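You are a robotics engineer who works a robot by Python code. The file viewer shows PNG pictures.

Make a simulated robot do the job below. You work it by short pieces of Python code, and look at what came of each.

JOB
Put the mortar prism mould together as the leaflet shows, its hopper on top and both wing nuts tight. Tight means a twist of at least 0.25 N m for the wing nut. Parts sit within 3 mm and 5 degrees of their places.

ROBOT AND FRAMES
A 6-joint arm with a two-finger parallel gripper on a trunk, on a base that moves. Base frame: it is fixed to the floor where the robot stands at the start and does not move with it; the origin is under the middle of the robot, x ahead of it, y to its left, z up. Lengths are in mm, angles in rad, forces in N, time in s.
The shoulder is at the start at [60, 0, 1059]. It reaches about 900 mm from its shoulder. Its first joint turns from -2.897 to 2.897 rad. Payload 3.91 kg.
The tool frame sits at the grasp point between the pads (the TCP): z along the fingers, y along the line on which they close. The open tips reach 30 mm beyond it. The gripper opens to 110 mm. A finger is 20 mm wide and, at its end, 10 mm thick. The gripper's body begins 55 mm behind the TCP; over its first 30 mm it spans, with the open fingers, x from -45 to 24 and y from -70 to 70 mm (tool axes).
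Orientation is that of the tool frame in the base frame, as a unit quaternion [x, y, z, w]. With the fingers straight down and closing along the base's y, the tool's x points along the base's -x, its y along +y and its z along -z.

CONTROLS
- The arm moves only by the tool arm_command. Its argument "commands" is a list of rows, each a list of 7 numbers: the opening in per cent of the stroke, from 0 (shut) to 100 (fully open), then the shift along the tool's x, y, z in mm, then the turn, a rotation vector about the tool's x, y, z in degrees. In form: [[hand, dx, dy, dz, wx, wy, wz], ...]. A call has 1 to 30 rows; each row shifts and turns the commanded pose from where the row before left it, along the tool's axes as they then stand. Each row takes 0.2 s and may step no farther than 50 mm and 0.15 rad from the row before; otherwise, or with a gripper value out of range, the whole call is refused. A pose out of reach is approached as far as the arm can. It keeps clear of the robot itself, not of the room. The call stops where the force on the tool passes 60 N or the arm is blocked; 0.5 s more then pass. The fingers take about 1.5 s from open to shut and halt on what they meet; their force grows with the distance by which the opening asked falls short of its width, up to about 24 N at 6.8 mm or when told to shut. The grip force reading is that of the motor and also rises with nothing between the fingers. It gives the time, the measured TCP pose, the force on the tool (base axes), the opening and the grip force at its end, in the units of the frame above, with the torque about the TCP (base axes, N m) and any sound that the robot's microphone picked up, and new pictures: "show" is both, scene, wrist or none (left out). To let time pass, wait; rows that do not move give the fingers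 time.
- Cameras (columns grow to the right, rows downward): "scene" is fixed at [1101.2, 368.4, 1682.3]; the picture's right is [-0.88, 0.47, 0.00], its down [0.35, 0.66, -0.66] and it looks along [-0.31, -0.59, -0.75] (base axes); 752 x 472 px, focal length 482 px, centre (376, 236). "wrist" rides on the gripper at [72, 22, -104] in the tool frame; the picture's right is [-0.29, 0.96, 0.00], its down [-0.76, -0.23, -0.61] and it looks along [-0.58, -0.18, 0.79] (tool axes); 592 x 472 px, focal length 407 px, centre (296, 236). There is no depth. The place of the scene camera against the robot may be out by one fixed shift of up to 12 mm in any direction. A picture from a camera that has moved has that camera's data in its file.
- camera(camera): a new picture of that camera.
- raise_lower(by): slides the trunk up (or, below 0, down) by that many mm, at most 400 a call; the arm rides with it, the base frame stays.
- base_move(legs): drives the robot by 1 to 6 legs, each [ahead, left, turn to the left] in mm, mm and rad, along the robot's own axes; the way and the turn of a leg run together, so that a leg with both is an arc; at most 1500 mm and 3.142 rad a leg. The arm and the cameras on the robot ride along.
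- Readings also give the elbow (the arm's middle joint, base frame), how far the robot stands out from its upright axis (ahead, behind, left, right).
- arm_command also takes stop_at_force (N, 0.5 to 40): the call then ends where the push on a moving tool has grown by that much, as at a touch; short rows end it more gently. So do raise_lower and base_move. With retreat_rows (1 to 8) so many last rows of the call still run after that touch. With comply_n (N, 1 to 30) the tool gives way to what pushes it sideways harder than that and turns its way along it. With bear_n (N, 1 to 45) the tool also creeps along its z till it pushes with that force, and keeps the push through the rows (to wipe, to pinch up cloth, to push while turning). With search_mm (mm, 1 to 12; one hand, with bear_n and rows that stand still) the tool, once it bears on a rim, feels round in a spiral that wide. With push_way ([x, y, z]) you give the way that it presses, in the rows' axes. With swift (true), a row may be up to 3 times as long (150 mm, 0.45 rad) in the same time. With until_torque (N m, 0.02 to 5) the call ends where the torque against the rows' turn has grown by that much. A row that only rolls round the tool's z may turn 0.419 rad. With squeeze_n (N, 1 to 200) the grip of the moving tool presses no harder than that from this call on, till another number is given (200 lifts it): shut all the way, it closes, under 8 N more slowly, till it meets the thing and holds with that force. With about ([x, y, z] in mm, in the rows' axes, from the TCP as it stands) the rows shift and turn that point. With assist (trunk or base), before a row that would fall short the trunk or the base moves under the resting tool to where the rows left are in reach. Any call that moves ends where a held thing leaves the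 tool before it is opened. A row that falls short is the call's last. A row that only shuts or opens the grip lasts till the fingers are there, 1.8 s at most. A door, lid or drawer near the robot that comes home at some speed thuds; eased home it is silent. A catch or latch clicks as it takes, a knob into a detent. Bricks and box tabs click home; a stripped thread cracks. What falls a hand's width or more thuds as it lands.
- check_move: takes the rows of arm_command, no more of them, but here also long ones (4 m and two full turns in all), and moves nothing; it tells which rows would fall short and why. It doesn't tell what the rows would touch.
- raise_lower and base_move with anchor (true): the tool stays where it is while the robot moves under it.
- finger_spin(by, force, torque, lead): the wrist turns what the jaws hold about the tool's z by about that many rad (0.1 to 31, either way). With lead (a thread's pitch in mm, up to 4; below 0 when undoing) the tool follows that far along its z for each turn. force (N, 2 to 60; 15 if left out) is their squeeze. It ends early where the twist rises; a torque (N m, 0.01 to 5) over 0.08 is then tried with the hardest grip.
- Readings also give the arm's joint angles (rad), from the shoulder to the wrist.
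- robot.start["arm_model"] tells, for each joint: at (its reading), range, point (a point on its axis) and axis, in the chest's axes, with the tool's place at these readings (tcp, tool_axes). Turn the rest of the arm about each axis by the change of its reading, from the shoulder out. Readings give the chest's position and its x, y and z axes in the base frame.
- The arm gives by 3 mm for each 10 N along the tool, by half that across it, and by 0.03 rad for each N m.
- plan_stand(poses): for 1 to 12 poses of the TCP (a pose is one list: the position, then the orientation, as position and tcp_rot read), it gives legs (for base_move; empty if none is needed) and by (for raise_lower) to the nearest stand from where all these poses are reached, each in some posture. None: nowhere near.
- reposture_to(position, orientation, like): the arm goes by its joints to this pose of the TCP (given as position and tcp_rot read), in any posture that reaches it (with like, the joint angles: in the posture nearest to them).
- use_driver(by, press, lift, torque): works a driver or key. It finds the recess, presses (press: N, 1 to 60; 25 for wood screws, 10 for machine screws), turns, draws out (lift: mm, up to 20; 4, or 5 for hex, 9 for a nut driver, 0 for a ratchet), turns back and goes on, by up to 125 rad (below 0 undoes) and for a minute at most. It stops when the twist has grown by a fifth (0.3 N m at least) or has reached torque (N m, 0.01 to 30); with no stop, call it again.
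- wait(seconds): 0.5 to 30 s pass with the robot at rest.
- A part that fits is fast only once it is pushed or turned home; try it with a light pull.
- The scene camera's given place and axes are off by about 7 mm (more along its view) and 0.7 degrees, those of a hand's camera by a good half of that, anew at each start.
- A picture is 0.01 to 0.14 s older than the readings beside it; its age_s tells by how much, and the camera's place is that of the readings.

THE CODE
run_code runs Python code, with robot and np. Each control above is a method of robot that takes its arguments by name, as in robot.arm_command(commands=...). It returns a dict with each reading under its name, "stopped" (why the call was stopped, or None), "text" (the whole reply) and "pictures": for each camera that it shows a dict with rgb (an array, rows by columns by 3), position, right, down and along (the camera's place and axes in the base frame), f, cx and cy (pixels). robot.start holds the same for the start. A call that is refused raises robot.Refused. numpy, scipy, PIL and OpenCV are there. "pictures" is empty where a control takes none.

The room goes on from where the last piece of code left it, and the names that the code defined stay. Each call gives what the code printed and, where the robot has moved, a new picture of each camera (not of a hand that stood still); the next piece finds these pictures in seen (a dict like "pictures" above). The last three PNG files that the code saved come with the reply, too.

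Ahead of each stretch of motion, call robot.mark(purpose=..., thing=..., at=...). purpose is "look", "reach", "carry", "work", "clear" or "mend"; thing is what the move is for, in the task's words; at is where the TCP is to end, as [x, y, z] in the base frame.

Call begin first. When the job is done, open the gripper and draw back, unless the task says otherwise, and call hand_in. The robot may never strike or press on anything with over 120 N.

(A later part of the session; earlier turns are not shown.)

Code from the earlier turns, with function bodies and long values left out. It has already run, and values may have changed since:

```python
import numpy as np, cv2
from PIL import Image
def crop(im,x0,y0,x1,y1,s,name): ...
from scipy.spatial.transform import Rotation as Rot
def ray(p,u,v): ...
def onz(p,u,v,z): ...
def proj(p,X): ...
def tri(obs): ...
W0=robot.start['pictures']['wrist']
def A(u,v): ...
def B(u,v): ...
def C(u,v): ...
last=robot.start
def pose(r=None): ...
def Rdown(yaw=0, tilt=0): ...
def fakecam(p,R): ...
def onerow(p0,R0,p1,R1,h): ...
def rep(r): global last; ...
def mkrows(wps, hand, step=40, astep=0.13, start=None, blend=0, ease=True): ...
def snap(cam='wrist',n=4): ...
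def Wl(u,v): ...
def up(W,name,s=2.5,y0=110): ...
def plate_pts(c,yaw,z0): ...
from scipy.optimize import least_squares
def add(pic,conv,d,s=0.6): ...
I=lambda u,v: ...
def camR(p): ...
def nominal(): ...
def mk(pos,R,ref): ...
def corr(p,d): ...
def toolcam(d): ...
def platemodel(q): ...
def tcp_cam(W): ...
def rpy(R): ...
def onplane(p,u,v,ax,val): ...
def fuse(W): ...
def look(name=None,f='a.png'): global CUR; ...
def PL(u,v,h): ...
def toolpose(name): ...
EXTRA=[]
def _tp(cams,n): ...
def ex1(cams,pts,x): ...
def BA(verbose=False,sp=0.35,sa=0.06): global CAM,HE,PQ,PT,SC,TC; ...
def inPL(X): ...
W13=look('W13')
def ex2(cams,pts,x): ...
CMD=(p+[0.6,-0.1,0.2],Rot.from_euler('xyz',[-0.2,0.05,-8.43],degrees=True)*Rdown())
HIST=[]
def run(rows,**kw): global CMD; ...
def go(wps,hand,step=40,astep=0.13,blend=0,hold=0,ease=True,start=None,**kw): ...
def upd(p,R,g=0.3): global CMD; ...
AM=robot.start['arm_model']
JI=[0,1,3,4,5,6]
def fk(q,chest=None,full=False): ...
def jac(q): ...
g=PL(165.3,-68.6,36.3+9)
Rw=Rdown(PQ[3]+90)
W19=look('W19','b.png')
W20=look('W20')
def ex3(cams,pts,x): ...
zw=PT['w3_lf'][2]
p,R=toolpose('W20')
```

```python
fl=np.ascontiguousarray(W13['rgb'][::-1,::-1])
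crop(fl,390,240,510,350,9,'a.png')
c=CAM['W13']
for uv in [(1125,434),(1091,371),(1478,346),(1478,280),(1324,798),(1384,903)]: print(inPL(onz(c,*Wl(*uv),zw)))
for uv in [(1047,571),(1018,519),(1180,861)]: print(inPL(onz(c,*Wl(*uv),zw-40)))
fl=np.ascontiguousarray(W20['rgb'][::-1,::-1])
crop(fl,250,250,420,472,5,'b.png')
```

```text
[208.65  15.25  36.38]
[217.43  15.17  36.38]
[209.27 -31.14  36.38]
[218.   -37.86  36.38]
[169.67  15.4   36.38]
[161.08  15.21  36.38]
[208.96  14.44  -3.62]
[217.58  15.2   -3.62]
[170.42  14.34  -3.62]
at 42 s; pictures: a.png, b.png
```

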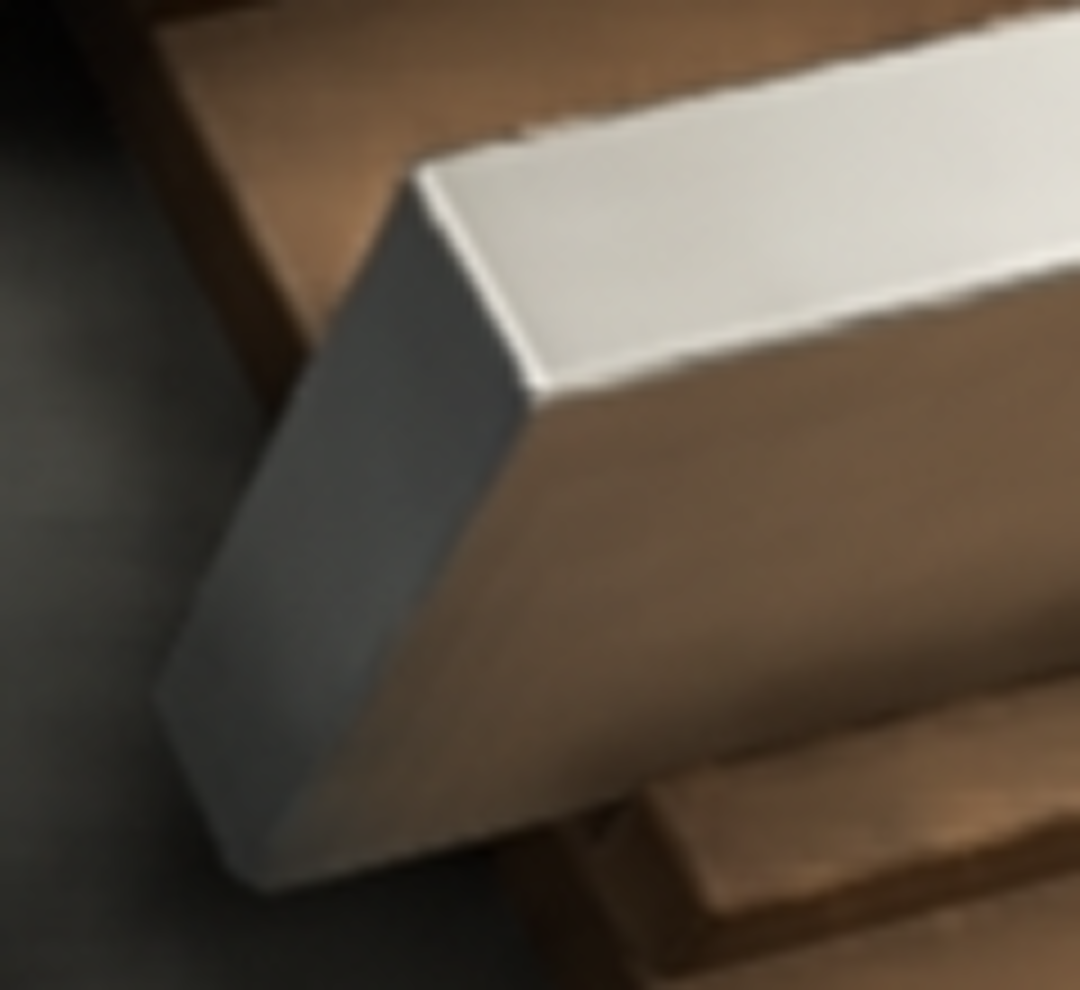

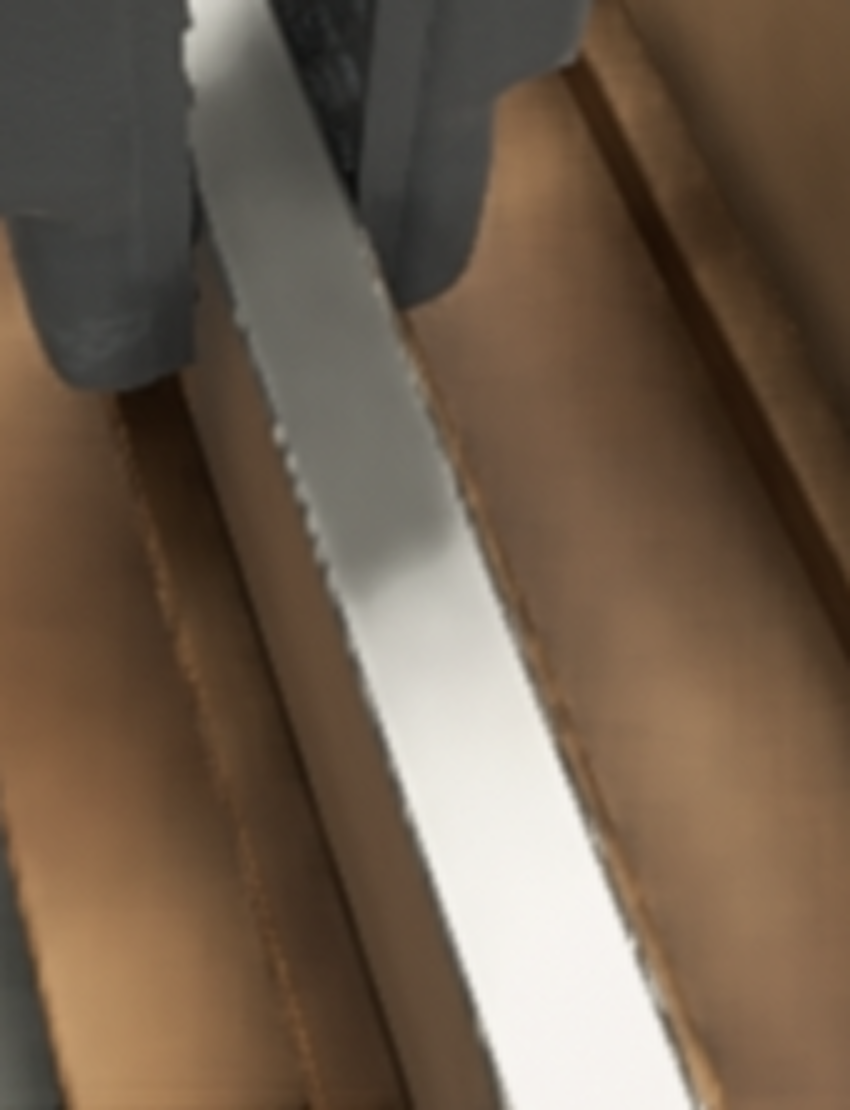

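```python
wc=np.array([-0.4,0,50.0])  # wall's bottom middle in the tool frame
Rw=Rdown(PQ[3]+90)
tgt=PL(-75,0,0)-Rw.apply(wc);print(tgt)
robot.mark(purpose='carry',thing='first wall',at=tgt.tolist())
p,R=CMD
go([(np.r_[p[:2],990],R),(np.r_[tgt[:2],990],Rw),(tgt+[0,0,49],Rw)],0,step=25,blend=15,hold=2)
W21=look('W21');upd(*W21['est'])
```

```text
[ 507.93 -294.65  920.17]
t 45.2 p [ 508.  -296.5  969.8] rpy [-0.17  0.15 81.81] F [-0.3, 0.4, -4.8] T [0.04, 0.01, -0.03] open 9.9 grip 24.6 stopped: None
    ['mean force: [0.36, -0.18, -5.28]', "joints allow a turn about the tool's z of: [4.538, -1.396]"]
est [ 507.63 -295.51  969.49] [-0.07  0.15 81.76] camraw [ 507.26 -294.52  969.18]
actual-cmd [-0.3  -0.86  0.31] [-0.16 -0.04 -0.08]
at 45 s; pictures: scene, wrist, a.png
```

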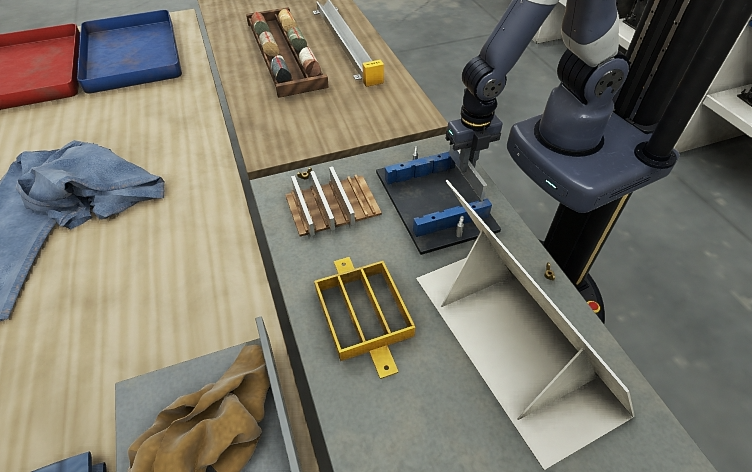

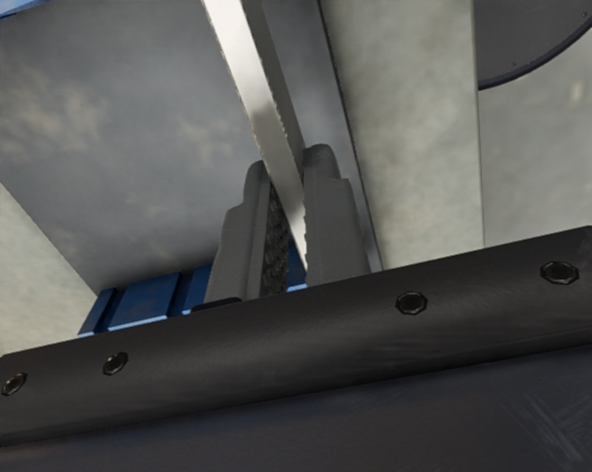

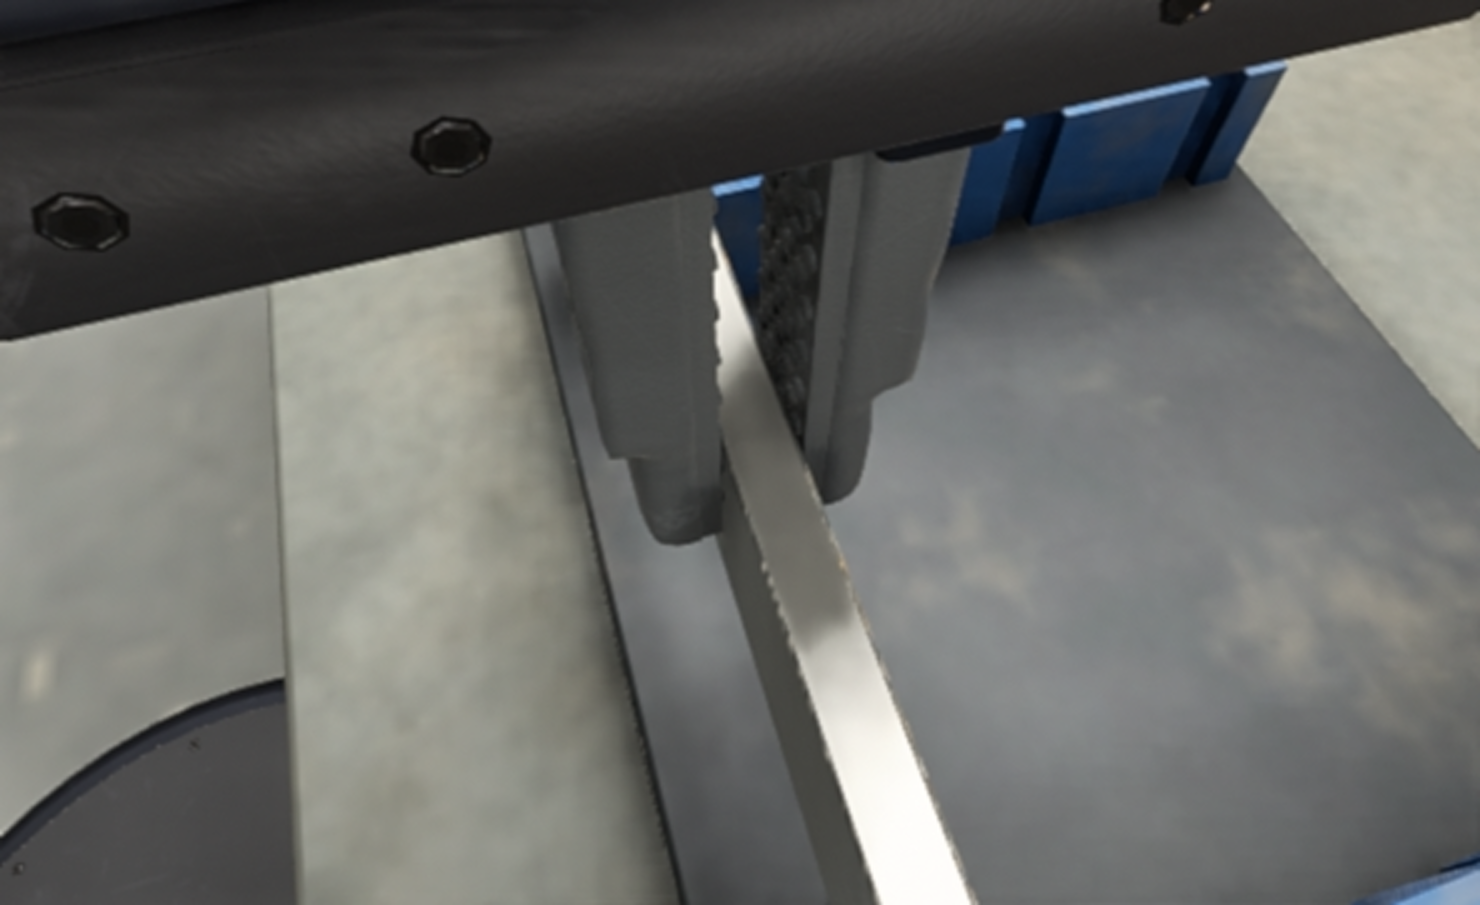

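```python
from scipy.ndimage import map_coordinates
def camfrom(p,R): return mk(p+R.apply(TC['position']),R*camR(TC),W0)
def blockedges(s,du=0,dv=0):
    E=[];v=s*80+dv
    for a,b in[(-92,-80.5),(-69.5,-30.5),(-19.5,19.5),(30.5,69.5),(80.5,92)]:
        a+=du;b+=du
        E+=[((a,v,40),(b,v,40)),((a,v,0),(b,v,0)),((a,v,0),(a,v,40)),((b,v,0),(b,v,40))]
    return E
def overlay(W,c,E,box,s,name,flip=True,frame=None):
    x0,y0,x1,y1=box
    im=cv2.resize(np.ascontiguousarray(W['rgb'][y0:y1,x0:x1]),None,fx=s,fy=s,interpolation=cv2.INTER_CUBIC)
    im=(255*(im/255.)**0.7).astype(np.uint8)
    for a,b in E:
        for t in np.linspace(0,1,14):
            X=np.array(a)*(1-t)+np.array(b)*t
            q=(proj(c,PL(*X) if frame is None else X)-[x0,y0]+0.5)*s-0.5
            cv2.circle(im,(int(round(q[0])),int(round(q[1]))),1,(255,0,0),-1)
    Image.fromarray(im[::-1,::-1] if flip else im).save(name)
def polymask(polys):
    m=np.zeros((472,592),np.uint8)
    for P in polys: cv2.fillPoly(m,[np.int32(np.round([Wl(*q) for q in P]))],1)
    return cv2.dilate(m,np.ones((3,3),np.uint8))>0
BODY=[(0,342),(20,340),(1480,16),(1480,-300),(0,-300)]
MW=polymask([BODY,[(548,215),(605,462),(645,550),(715,548),(825,905),(980,905),(835,508),(868,485),(918,385),(975,135)]])
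def edgeobs(W,c,E,mask,rng=3,n=14,thr=4):
    im=W['rgb'].astype(float);out=[]
    for ie,(a,b) in enumerate(E):
        a=PL(*a);b=PL(*b)
        for t in np.linspace(0.12,0.88,n):
            X=a*(1-t)+b*t;q=proj(c,X);d=proj(c,X+(b-a)*0.01)-q;d/=np.linalg.norm(d);nn=np.array([-d[1],d[0]])
            s=np.arange(-rng,rng+.01,0.25);Q=q+s[:,None]*nn
            if Q.min()<1 or Q[:,0].max()>590 or Q[:,1].max()>470: continue
            Qm=Q[np.abs(s)<=1.5]
            if mask[np.int32(Qm[:,1].round()),np.int32(Qm[:,0].round())].any(): continue
            pr=np.mean([[map_coordinates(im[...,k],(Q+d*j).T[::-1],order=1,mode='nearest') for k in range(3)] for j in(-1,0,1)],0)
            g=np.linalg.norm(pr[:,4:]-pr[:,:-4],axis=0);ss=s[2:-2];i=g.argmax()
            if g[i]<thr or i in(0,len(g)-1): continue
            w=np.clip(g-0.6*g[i],0,None)*(np.abs(ss-ss[i])<1.3);o=(w*ss).sum()/w.sum()
            out.append((ie,X,q+o*nn,nn))
    return out
def fitpose(W,E,mask,sp=0.45,sa=0.06,show=True):
    p0,R0=W['est'];x=np.zeros(6)
    cf=lambda x:camfrom(p0+x[:3],Rot.from_rotvec(np.radians(x[3:]))*R0)
    for it in range(3):
        ob=edgeobs(W,cf(x),E,mask,3.5 if it==0 else 2.5)
        X=np.array([o[1] for o in ob]);Q=np.array([o[2] for o in ob]);N=np.array([o[3] for o in ob])
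        res=lambda x:((proj(cf(x),X)-Q)*N).sum(1)
        s=least_squares(lambda x:np.r_[res(x)/0.9,x[:3]/sp,x[3:]/sa],x,loss='soft_l1');x=s.x
    r=res(x);ie=np.array([o[0] for o in ob])
    if show: print({int(k):(int((ie==k).sum()),round(float(np.median(r[ie==k])),2)) for k in set(ie)})
    print('fit delta',x,'sd',np.sqrt(np.diag(np.linalg.inv(s.jac.T@s.jac))))
    return p0+x[:3],Rot.from_rotvec(np.radians(x[3:]))*R0
EM=blockedges(1)+blockedges(-1)[::4]+[((-98.7,-75,0),(-98.7,75,0)),((99,-75,0),(99,75,0))]
p,R=fitpose(W21,EM,MW)
def wallends(p,R): return inPL(p+R.apply(wc+[84,0,0])),inPL(p+R.apply(wc-[84,0,0]))
print(p,rpy(R),wallends(p,R))
overlay(W21,camfrom(p,R),EM,(60,230,320,350),5,'a.png');overlay(W21,camfrom(p,R),EM,(0,0,120,60),8,'b.png')
```

```text
{8: (1, -0.77), 9: (3, 0.05), 11: (14, -0.38), 12: (5, -0.37), 13: (14, 0.13), 14: (14, -0.27), 15: (14, -0.39), 16: (5, -0.12), 17: (14, 0.41), 18: (14, -0.15), 19: (14, 0.3), 22: (4, 0.9), 25: (12, 0.53), 26: (8, 0.24)}
fit delta [-0.37  0.03  0.06 -0.02 -0.01  0.27] sd [0.17 0.24 0.22 0.06 0.06 0.08]
[ 507.26 -295.48  969.54] [-0.08  0.17 82.03] (array([-75.19, -85.07,  49.62]), array([-75.76,  82.93,  49.12]))
at 45 s; pictures: a.png, b.png
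```

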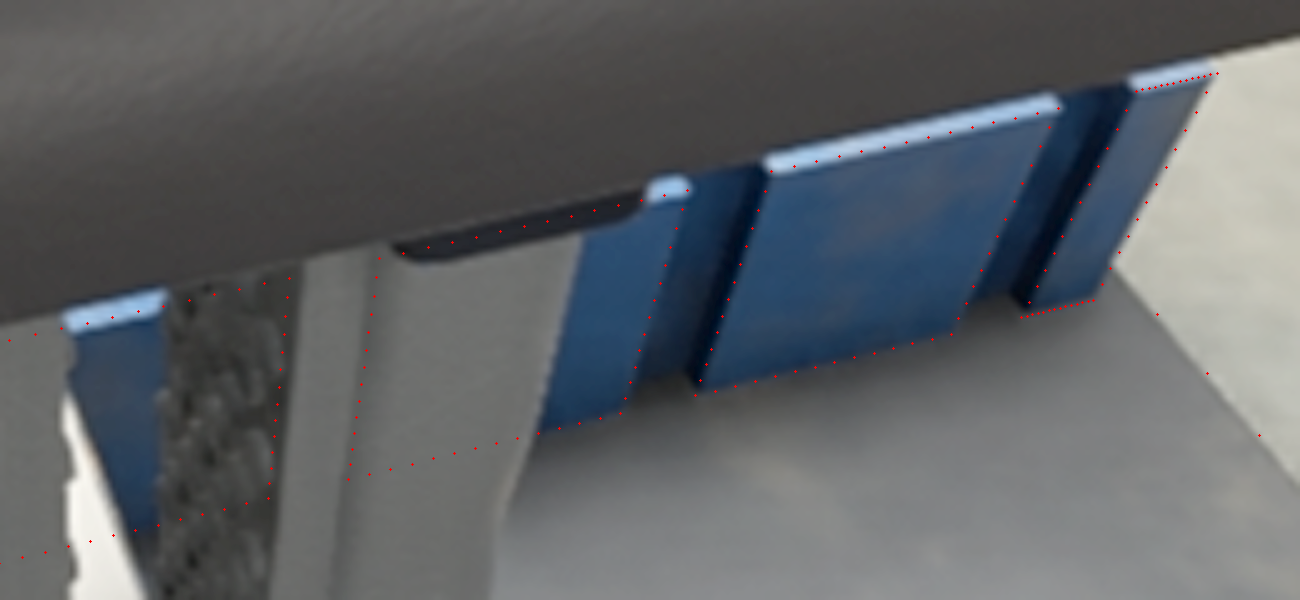

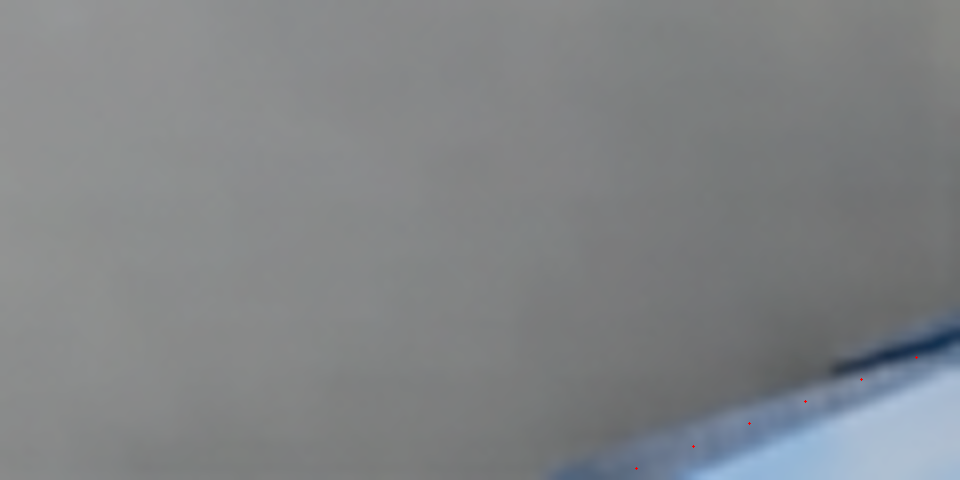

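```python
run([[0,-0.8,-0.4,4,0,0,0]]+[[0,0,0,1.5,0,0,0]]*8,stop_at_force=3)
W22=look('W22');p,R=fitpose(W22,EM,MW);upd(p,R,0.1);print(p,rpy(R),wallends(p,R))
```

```text
t 47.8 p [ 508.7 -294.3  952.8] rpy [-0.17  0.15 81.81] F [-0.2, -2.2, -5.3] T [-0.06, -0.01, 0.0] open 9.9 grip 24.1 stopped: stopped in row 9: the force on the tool changed by as much as was asked; the commanded pose now lies on the row's line, as far along as the tool got
    ["joints allow a turn about the tool's z of: [4.538, -1.396]", "stopped in row 9: the force on the tool changed by as much as was asked; the commanded pose now lies on the row's line, as far along as the tool got"]
est [ 508.14 -294.16  953.18] [-0.09  0.12 81.78] camraw [ 507.59 -294.01  953.56]
{9: (3, 0.28), 11: (9, -0.17), 13: (14, 0.15), 14: (9, -0.16), 15: (9, -0.3), 17: (14, 0.23), 18: (9, -0.07), 19: (9, 0.32), 22: (2, -0.74), 25: (11, 0.03), 26: (6, 0.92)}
fit delta [ 0.12  0.39 -0.43 -0.04 -0.01 -0.  ] sd [0.14 0.2  0.27 0.08 0.06 0.05]
actual-cmd [-0.09  0.42  0.45] [-0.12 -0.06 -0.03]
[ 508.27 -293.77  952.75] [-0.1   0.16 81.78] (array([-74.79, -83.21,  32.8 ]), array([-74.62,  84.79,  32.34]))
at 48 s; pictures: scene, wrist, a.png
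```

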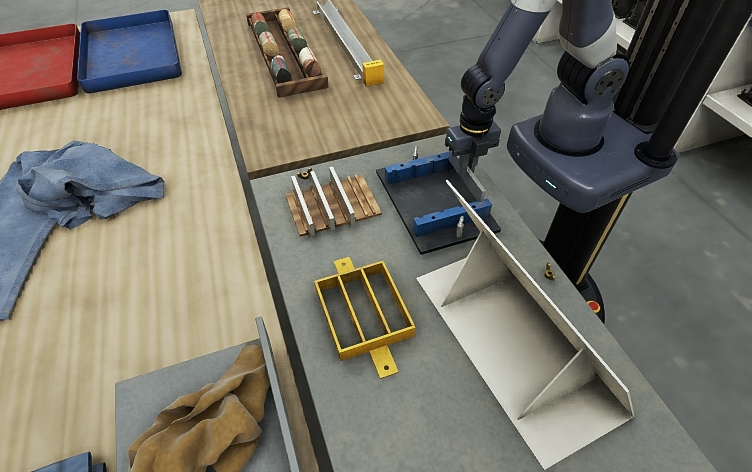

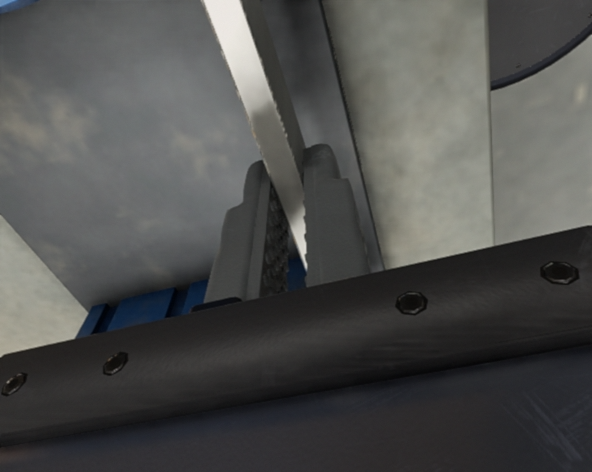

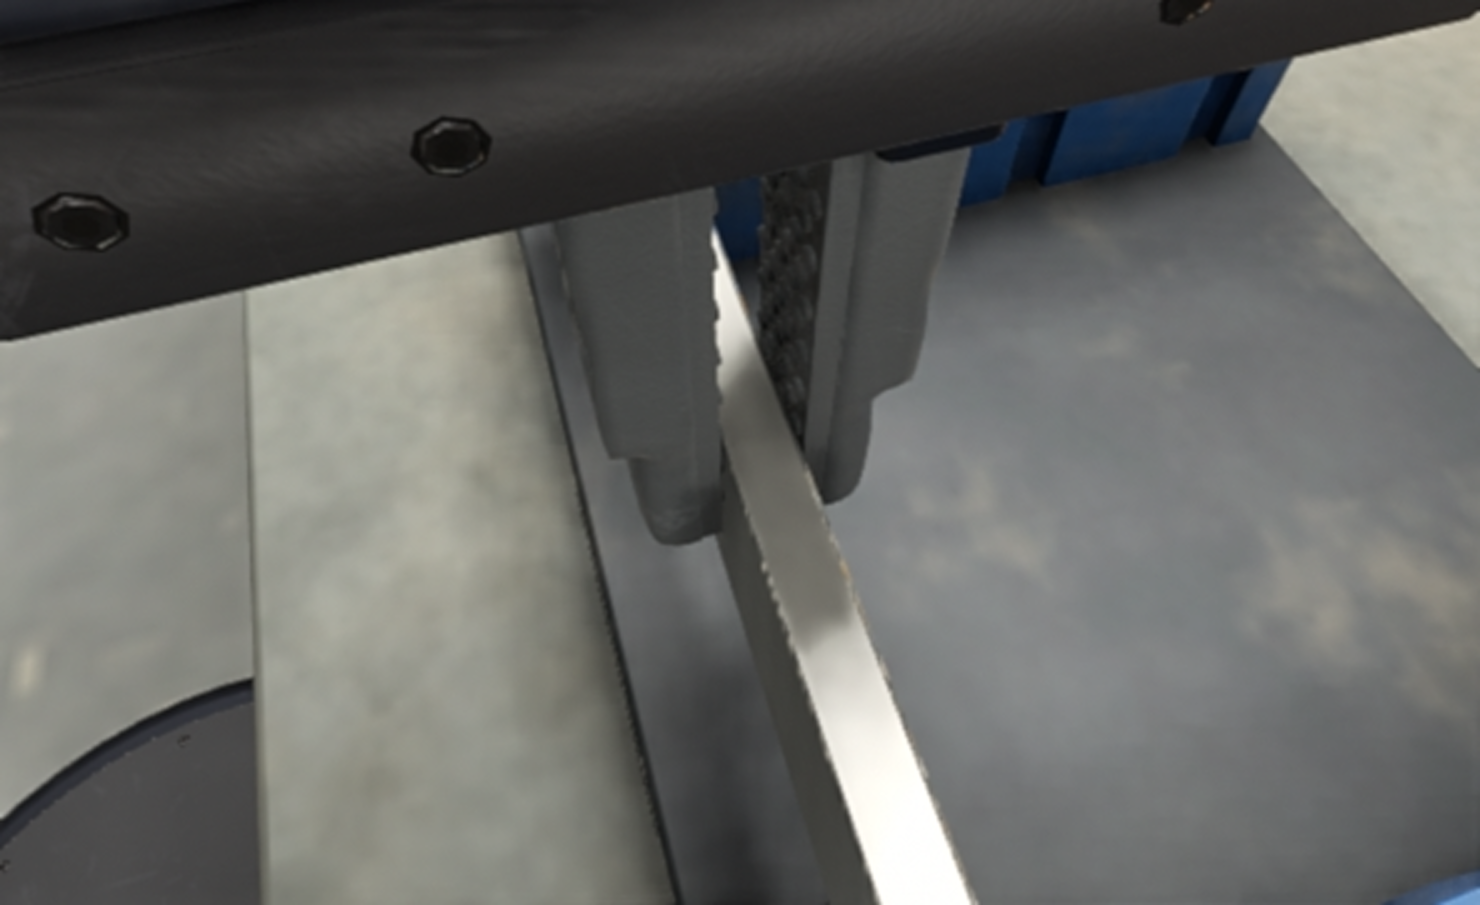

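```python
run([[0,0.5,0,4,0,0,0]]+[[0,0,0,5,0,0,0]]*5+[[0,0,0,2,0,0,0]]*5,stop_at_force=8)
W23=look('W23');p,R=fitpose(W23,EM,MW);upd(p,R,0.1);print(p,rpy(R),wallends(p,R))
```

```text
t 50.4 p [ 507.3 -295.4  920.4] rpy [-0.17  0.15 81.81] F [-0.7, 0.3, -6.3] T [-0.03, 0.01, 0.0] open 9.9 grip 23.7 stopped: stopped in row 11: the force on the tool changed by as much as was asked; the commanded pose now lies on the row's line, as far along as the tool got
    ["joints allow a turn about the tool's z of: [4.538, -1.396]", "stopped in row 11: the force on the tool changed by as much as was asked; the commanded pose now lies on the row's line, as far along as the tool got"]
est [ 508.03 -295.46  920.36] [-0.07  0.13 81.82] camraw [ 508.77 -295.52  920.31]
{25: (11, -0.0), 26: (4, 0.15)}
fit delta [ 0.09 -0.01  0.26  0.   -0.01 -0.  ] sd [0.13 0.45 0.3  0.06 0.06 0.06]
actual-cmd [-0.17 -0.79  0.72] [-0.08 -0.05  0.01]
[ 508.12 -295.47  920.62] [-0.09  0.13 81.82] (array([-74.64, -84.9 ,   0.64]), array([-74.59,  83.1 ,   0.25]))
at 50 s; pictures: scene, wrist, a.png
```

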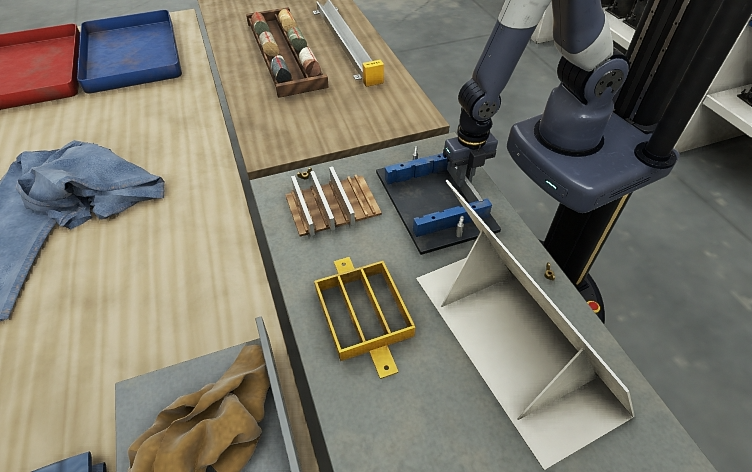

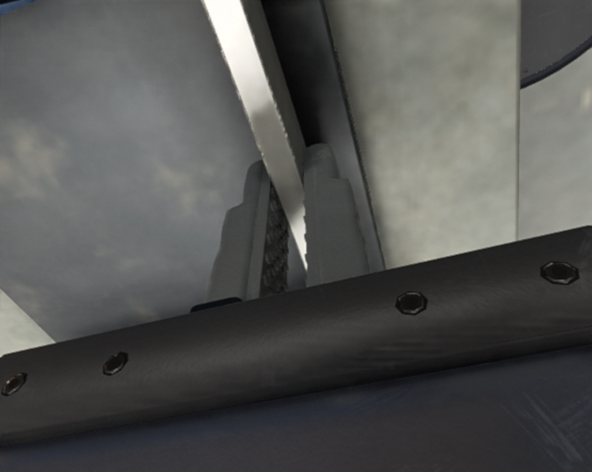

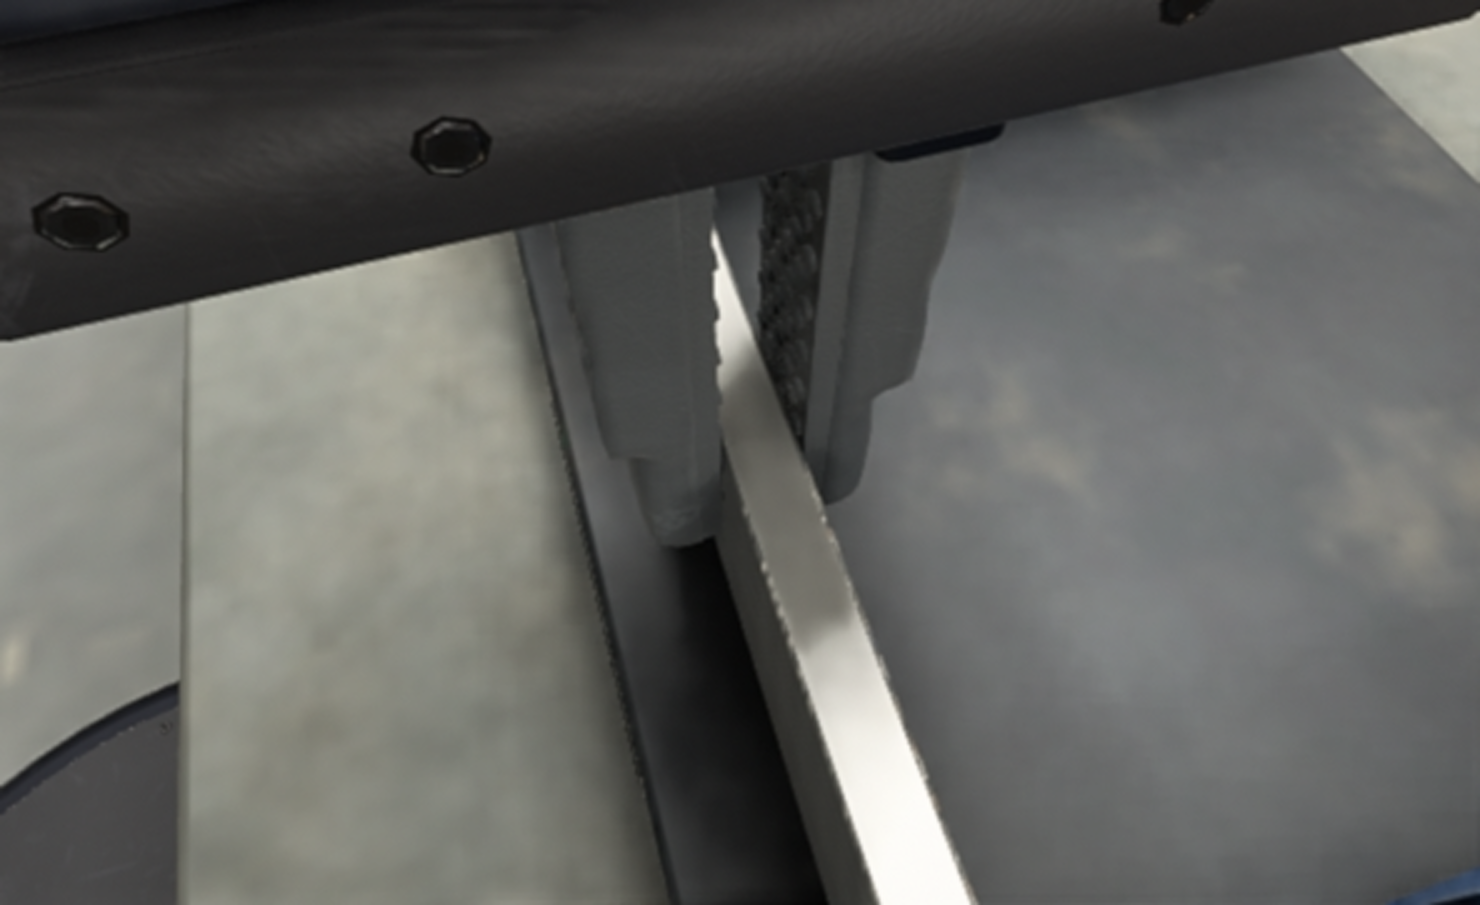

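```python
def nextwall(u,v,prev,name):
    p,R=CMD
    robot.mark(purpose='clear',thing=prev,at=(p+[0,0,45]).tolist())
    run([[0,0,0,1,0,0,0],[24,0,0,0,0,0,0]])
    g=PL(u,v,36.4+9.3)
    robot.mark(purpose='reach',thing=name,at=g.tolist())
    Rg=Rdown(PQ[3]+90.4)
    go([(np.r_[p[:2],972],R),(np.r_[g[:2],972],Rg),(g,Rg)],24,step=28,blend=15,hold=1)
nextwall(213.9,-68.8,'first wall','second wall')
W24=look('W24');upd(*W24['est'])
```

```text
t 51.2 p [ 507.1 -295.3  920.2] rpy [-0.17  0.15 81.81] F [0.5, -0.1, -0.2] T [-0.02, -0.03, -0.01] open 26.9 grip 0.1 stopped: None
    ["joints allow a turn about the tool's z of: [4.538, -1.396]"]
t 55.0 p [ 784.  -402.6  917.3] rpy [-0.06 -0.25 82.3 ] F [0.2, -0.1, 0.3] T [0.0, 0.0, -0.03] open 26.9 grip 0.0 stopped: None
    ["joints allow a turn about the tool's z of: [4.712, -1.222]"]
est [ 783.31 -402.76  917.48] [ 0.05 -0.35 82.24] camraw [ 782.62 -402.92  917.65]
actual-cmd [-0.88  0.62  1.6 ] [ 0.36 -0.    0.  ]
at 55 s; pictures: scene, wrist, a.png
```

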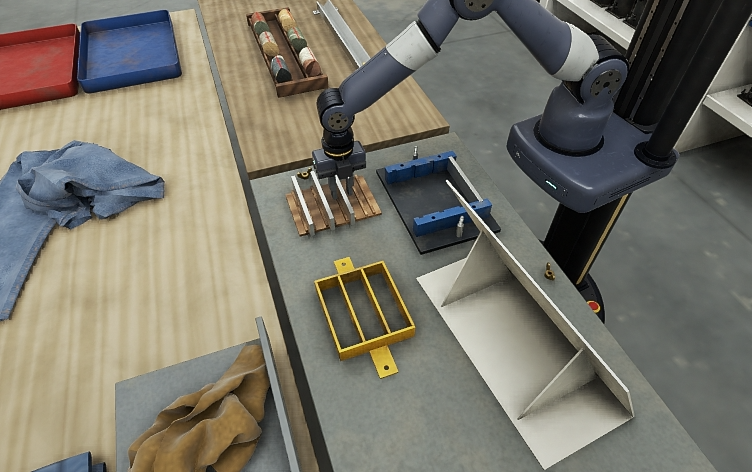

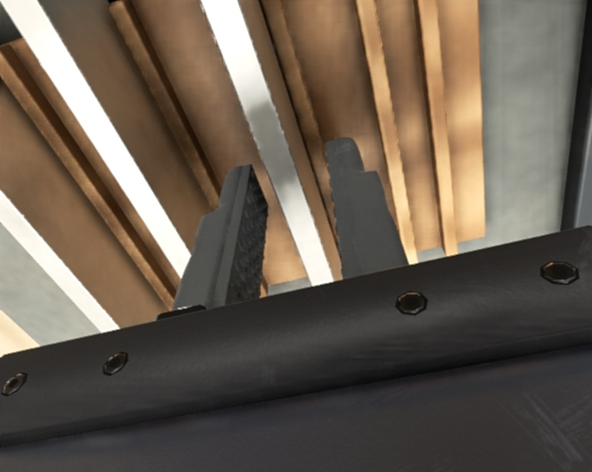

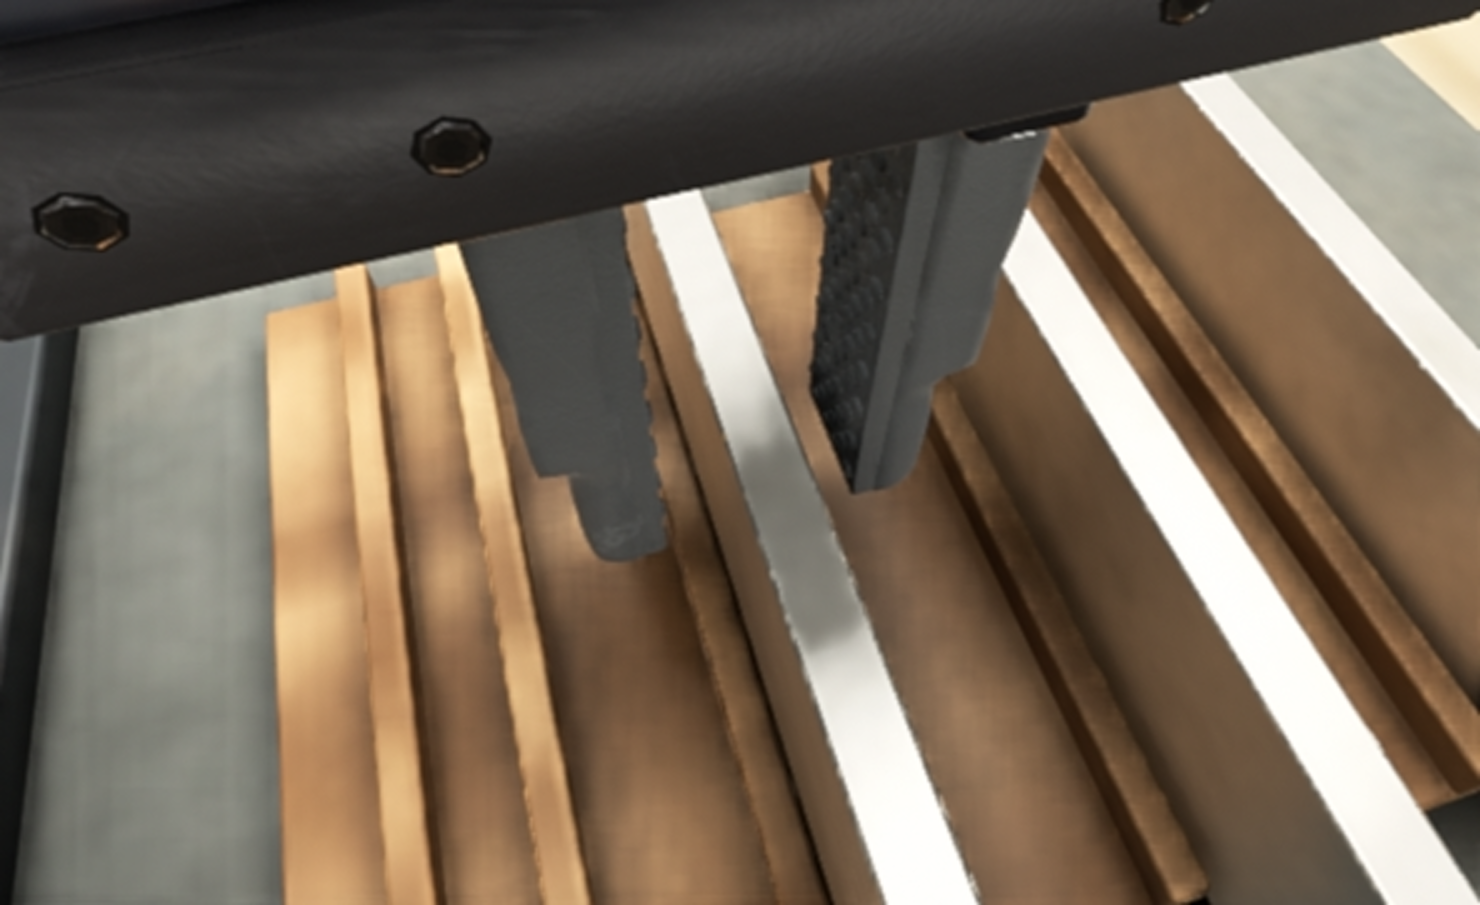

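```python
def carrywall(u,name,n):
    global wc
    run([[0,0,0,0,0,0,0]])
    Wg=look('W%d'%n,'b.png');upd(*Wg['est'],g=0.1)
    Rw=Rdown(PQ[3]+90)
    tgt=PL(u,0,0)-Rw.apply([0,0,50.7])
    robot.mark(purpose='carry',thing=name,at=tgt.tolist())
    p,R=CMD
    go([(np.r_[p[:2],992],R),(np.r_[tgt[:2],992],Rw),(tgt+[0,0,48.5],Rw)],0,step=25,blend=15,hold=2)
    Wh=look('W%d'%(n+1));upd(*Wh['est'])
    return Wg,Wh
W25,W26=carrywall(-25,'second wall',25)
pg=(W24['est'][0]+W25['est'][0])/2;print(inPL(pg))
wc=W25['est'][1].inv().apply(PL(213.9,-68.8,-3.6)-pg);print(wc);wc[1]=0
EM2=blockedges(1)+[((99,-75,0),(99,75,0))]
p,R=fitpose(W26,EM2[8:],MW);print(p,rpy(R),wallends(p,R))
overlay(W26,camfrom(p,R),EM,(60,200,480,350),3.5,'c.png')
```

```text
t 56.0 p [ 784.4 -402.1  917.6] rpy [-0.06 -0.25 82.3 ] F [0.3, 0.6, 0.3] T [-0.03, -0.02, 0.02] open 9.8 grip 24.0 stopped: None
    ['mean force: [0.0, -0.22, 0.14]', "joints allow a turn about the tool's z of: [4.712, -1.222]"]
est [ 783.7  -402.27  917.76] [ 0.05 -0.34 82.24] camraw [ 782.99 -402.44  917.93]
actual-cmd [-0.23  0.92  1.41] [0.24 0.01 0.01]
t 59.4 p [ 558.3 -302.4  969.9] rpy [ 0.1  -0.24 82.3 ] F [0.5, 0.2, -6.0] T [-0.02, -0.03, -0.01] open 9.8 grip 24.0 stopped: None
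    ['mean force: [0.26, 0.22, -5.78]', "joints allow a turn about the tool's z of: [4.538, -1.396]"]
est [ 558.07 -301.43  969.52] [ 0.15 -0.36 82.26] camraw [ 557.85 -300.46  969.14]
actual-cmd [ 0.6  -0.07  0.15] [0.38 0.1  0.43]
[213.1  -68.04  47.45]
[ 1.07 -0.84 51.04]
{4: (4, -0.62), 5: (3, 0.23), 7: (14, -0.26), 8: (14, -0.17), 9: (14, 0.43), 10: (14, -0.16), 11: (14, 0.3), 12: (14, 0.13)}
fit delta [-0.34 -0.53 -0.06 -0.06  0.01  0.  ] sd [0.33 0.35 0.37 0.08 0.06 0.05]
[ 557.73 -301.95  969.46] [ 0.15 -0.3  82.27] (array([-24.16, -85.35,  47.8 ]), array([-25.42,  82.64,  48.69]))
at 59 s; pictures: scene, wrist, b.png, a.png, c.png
```

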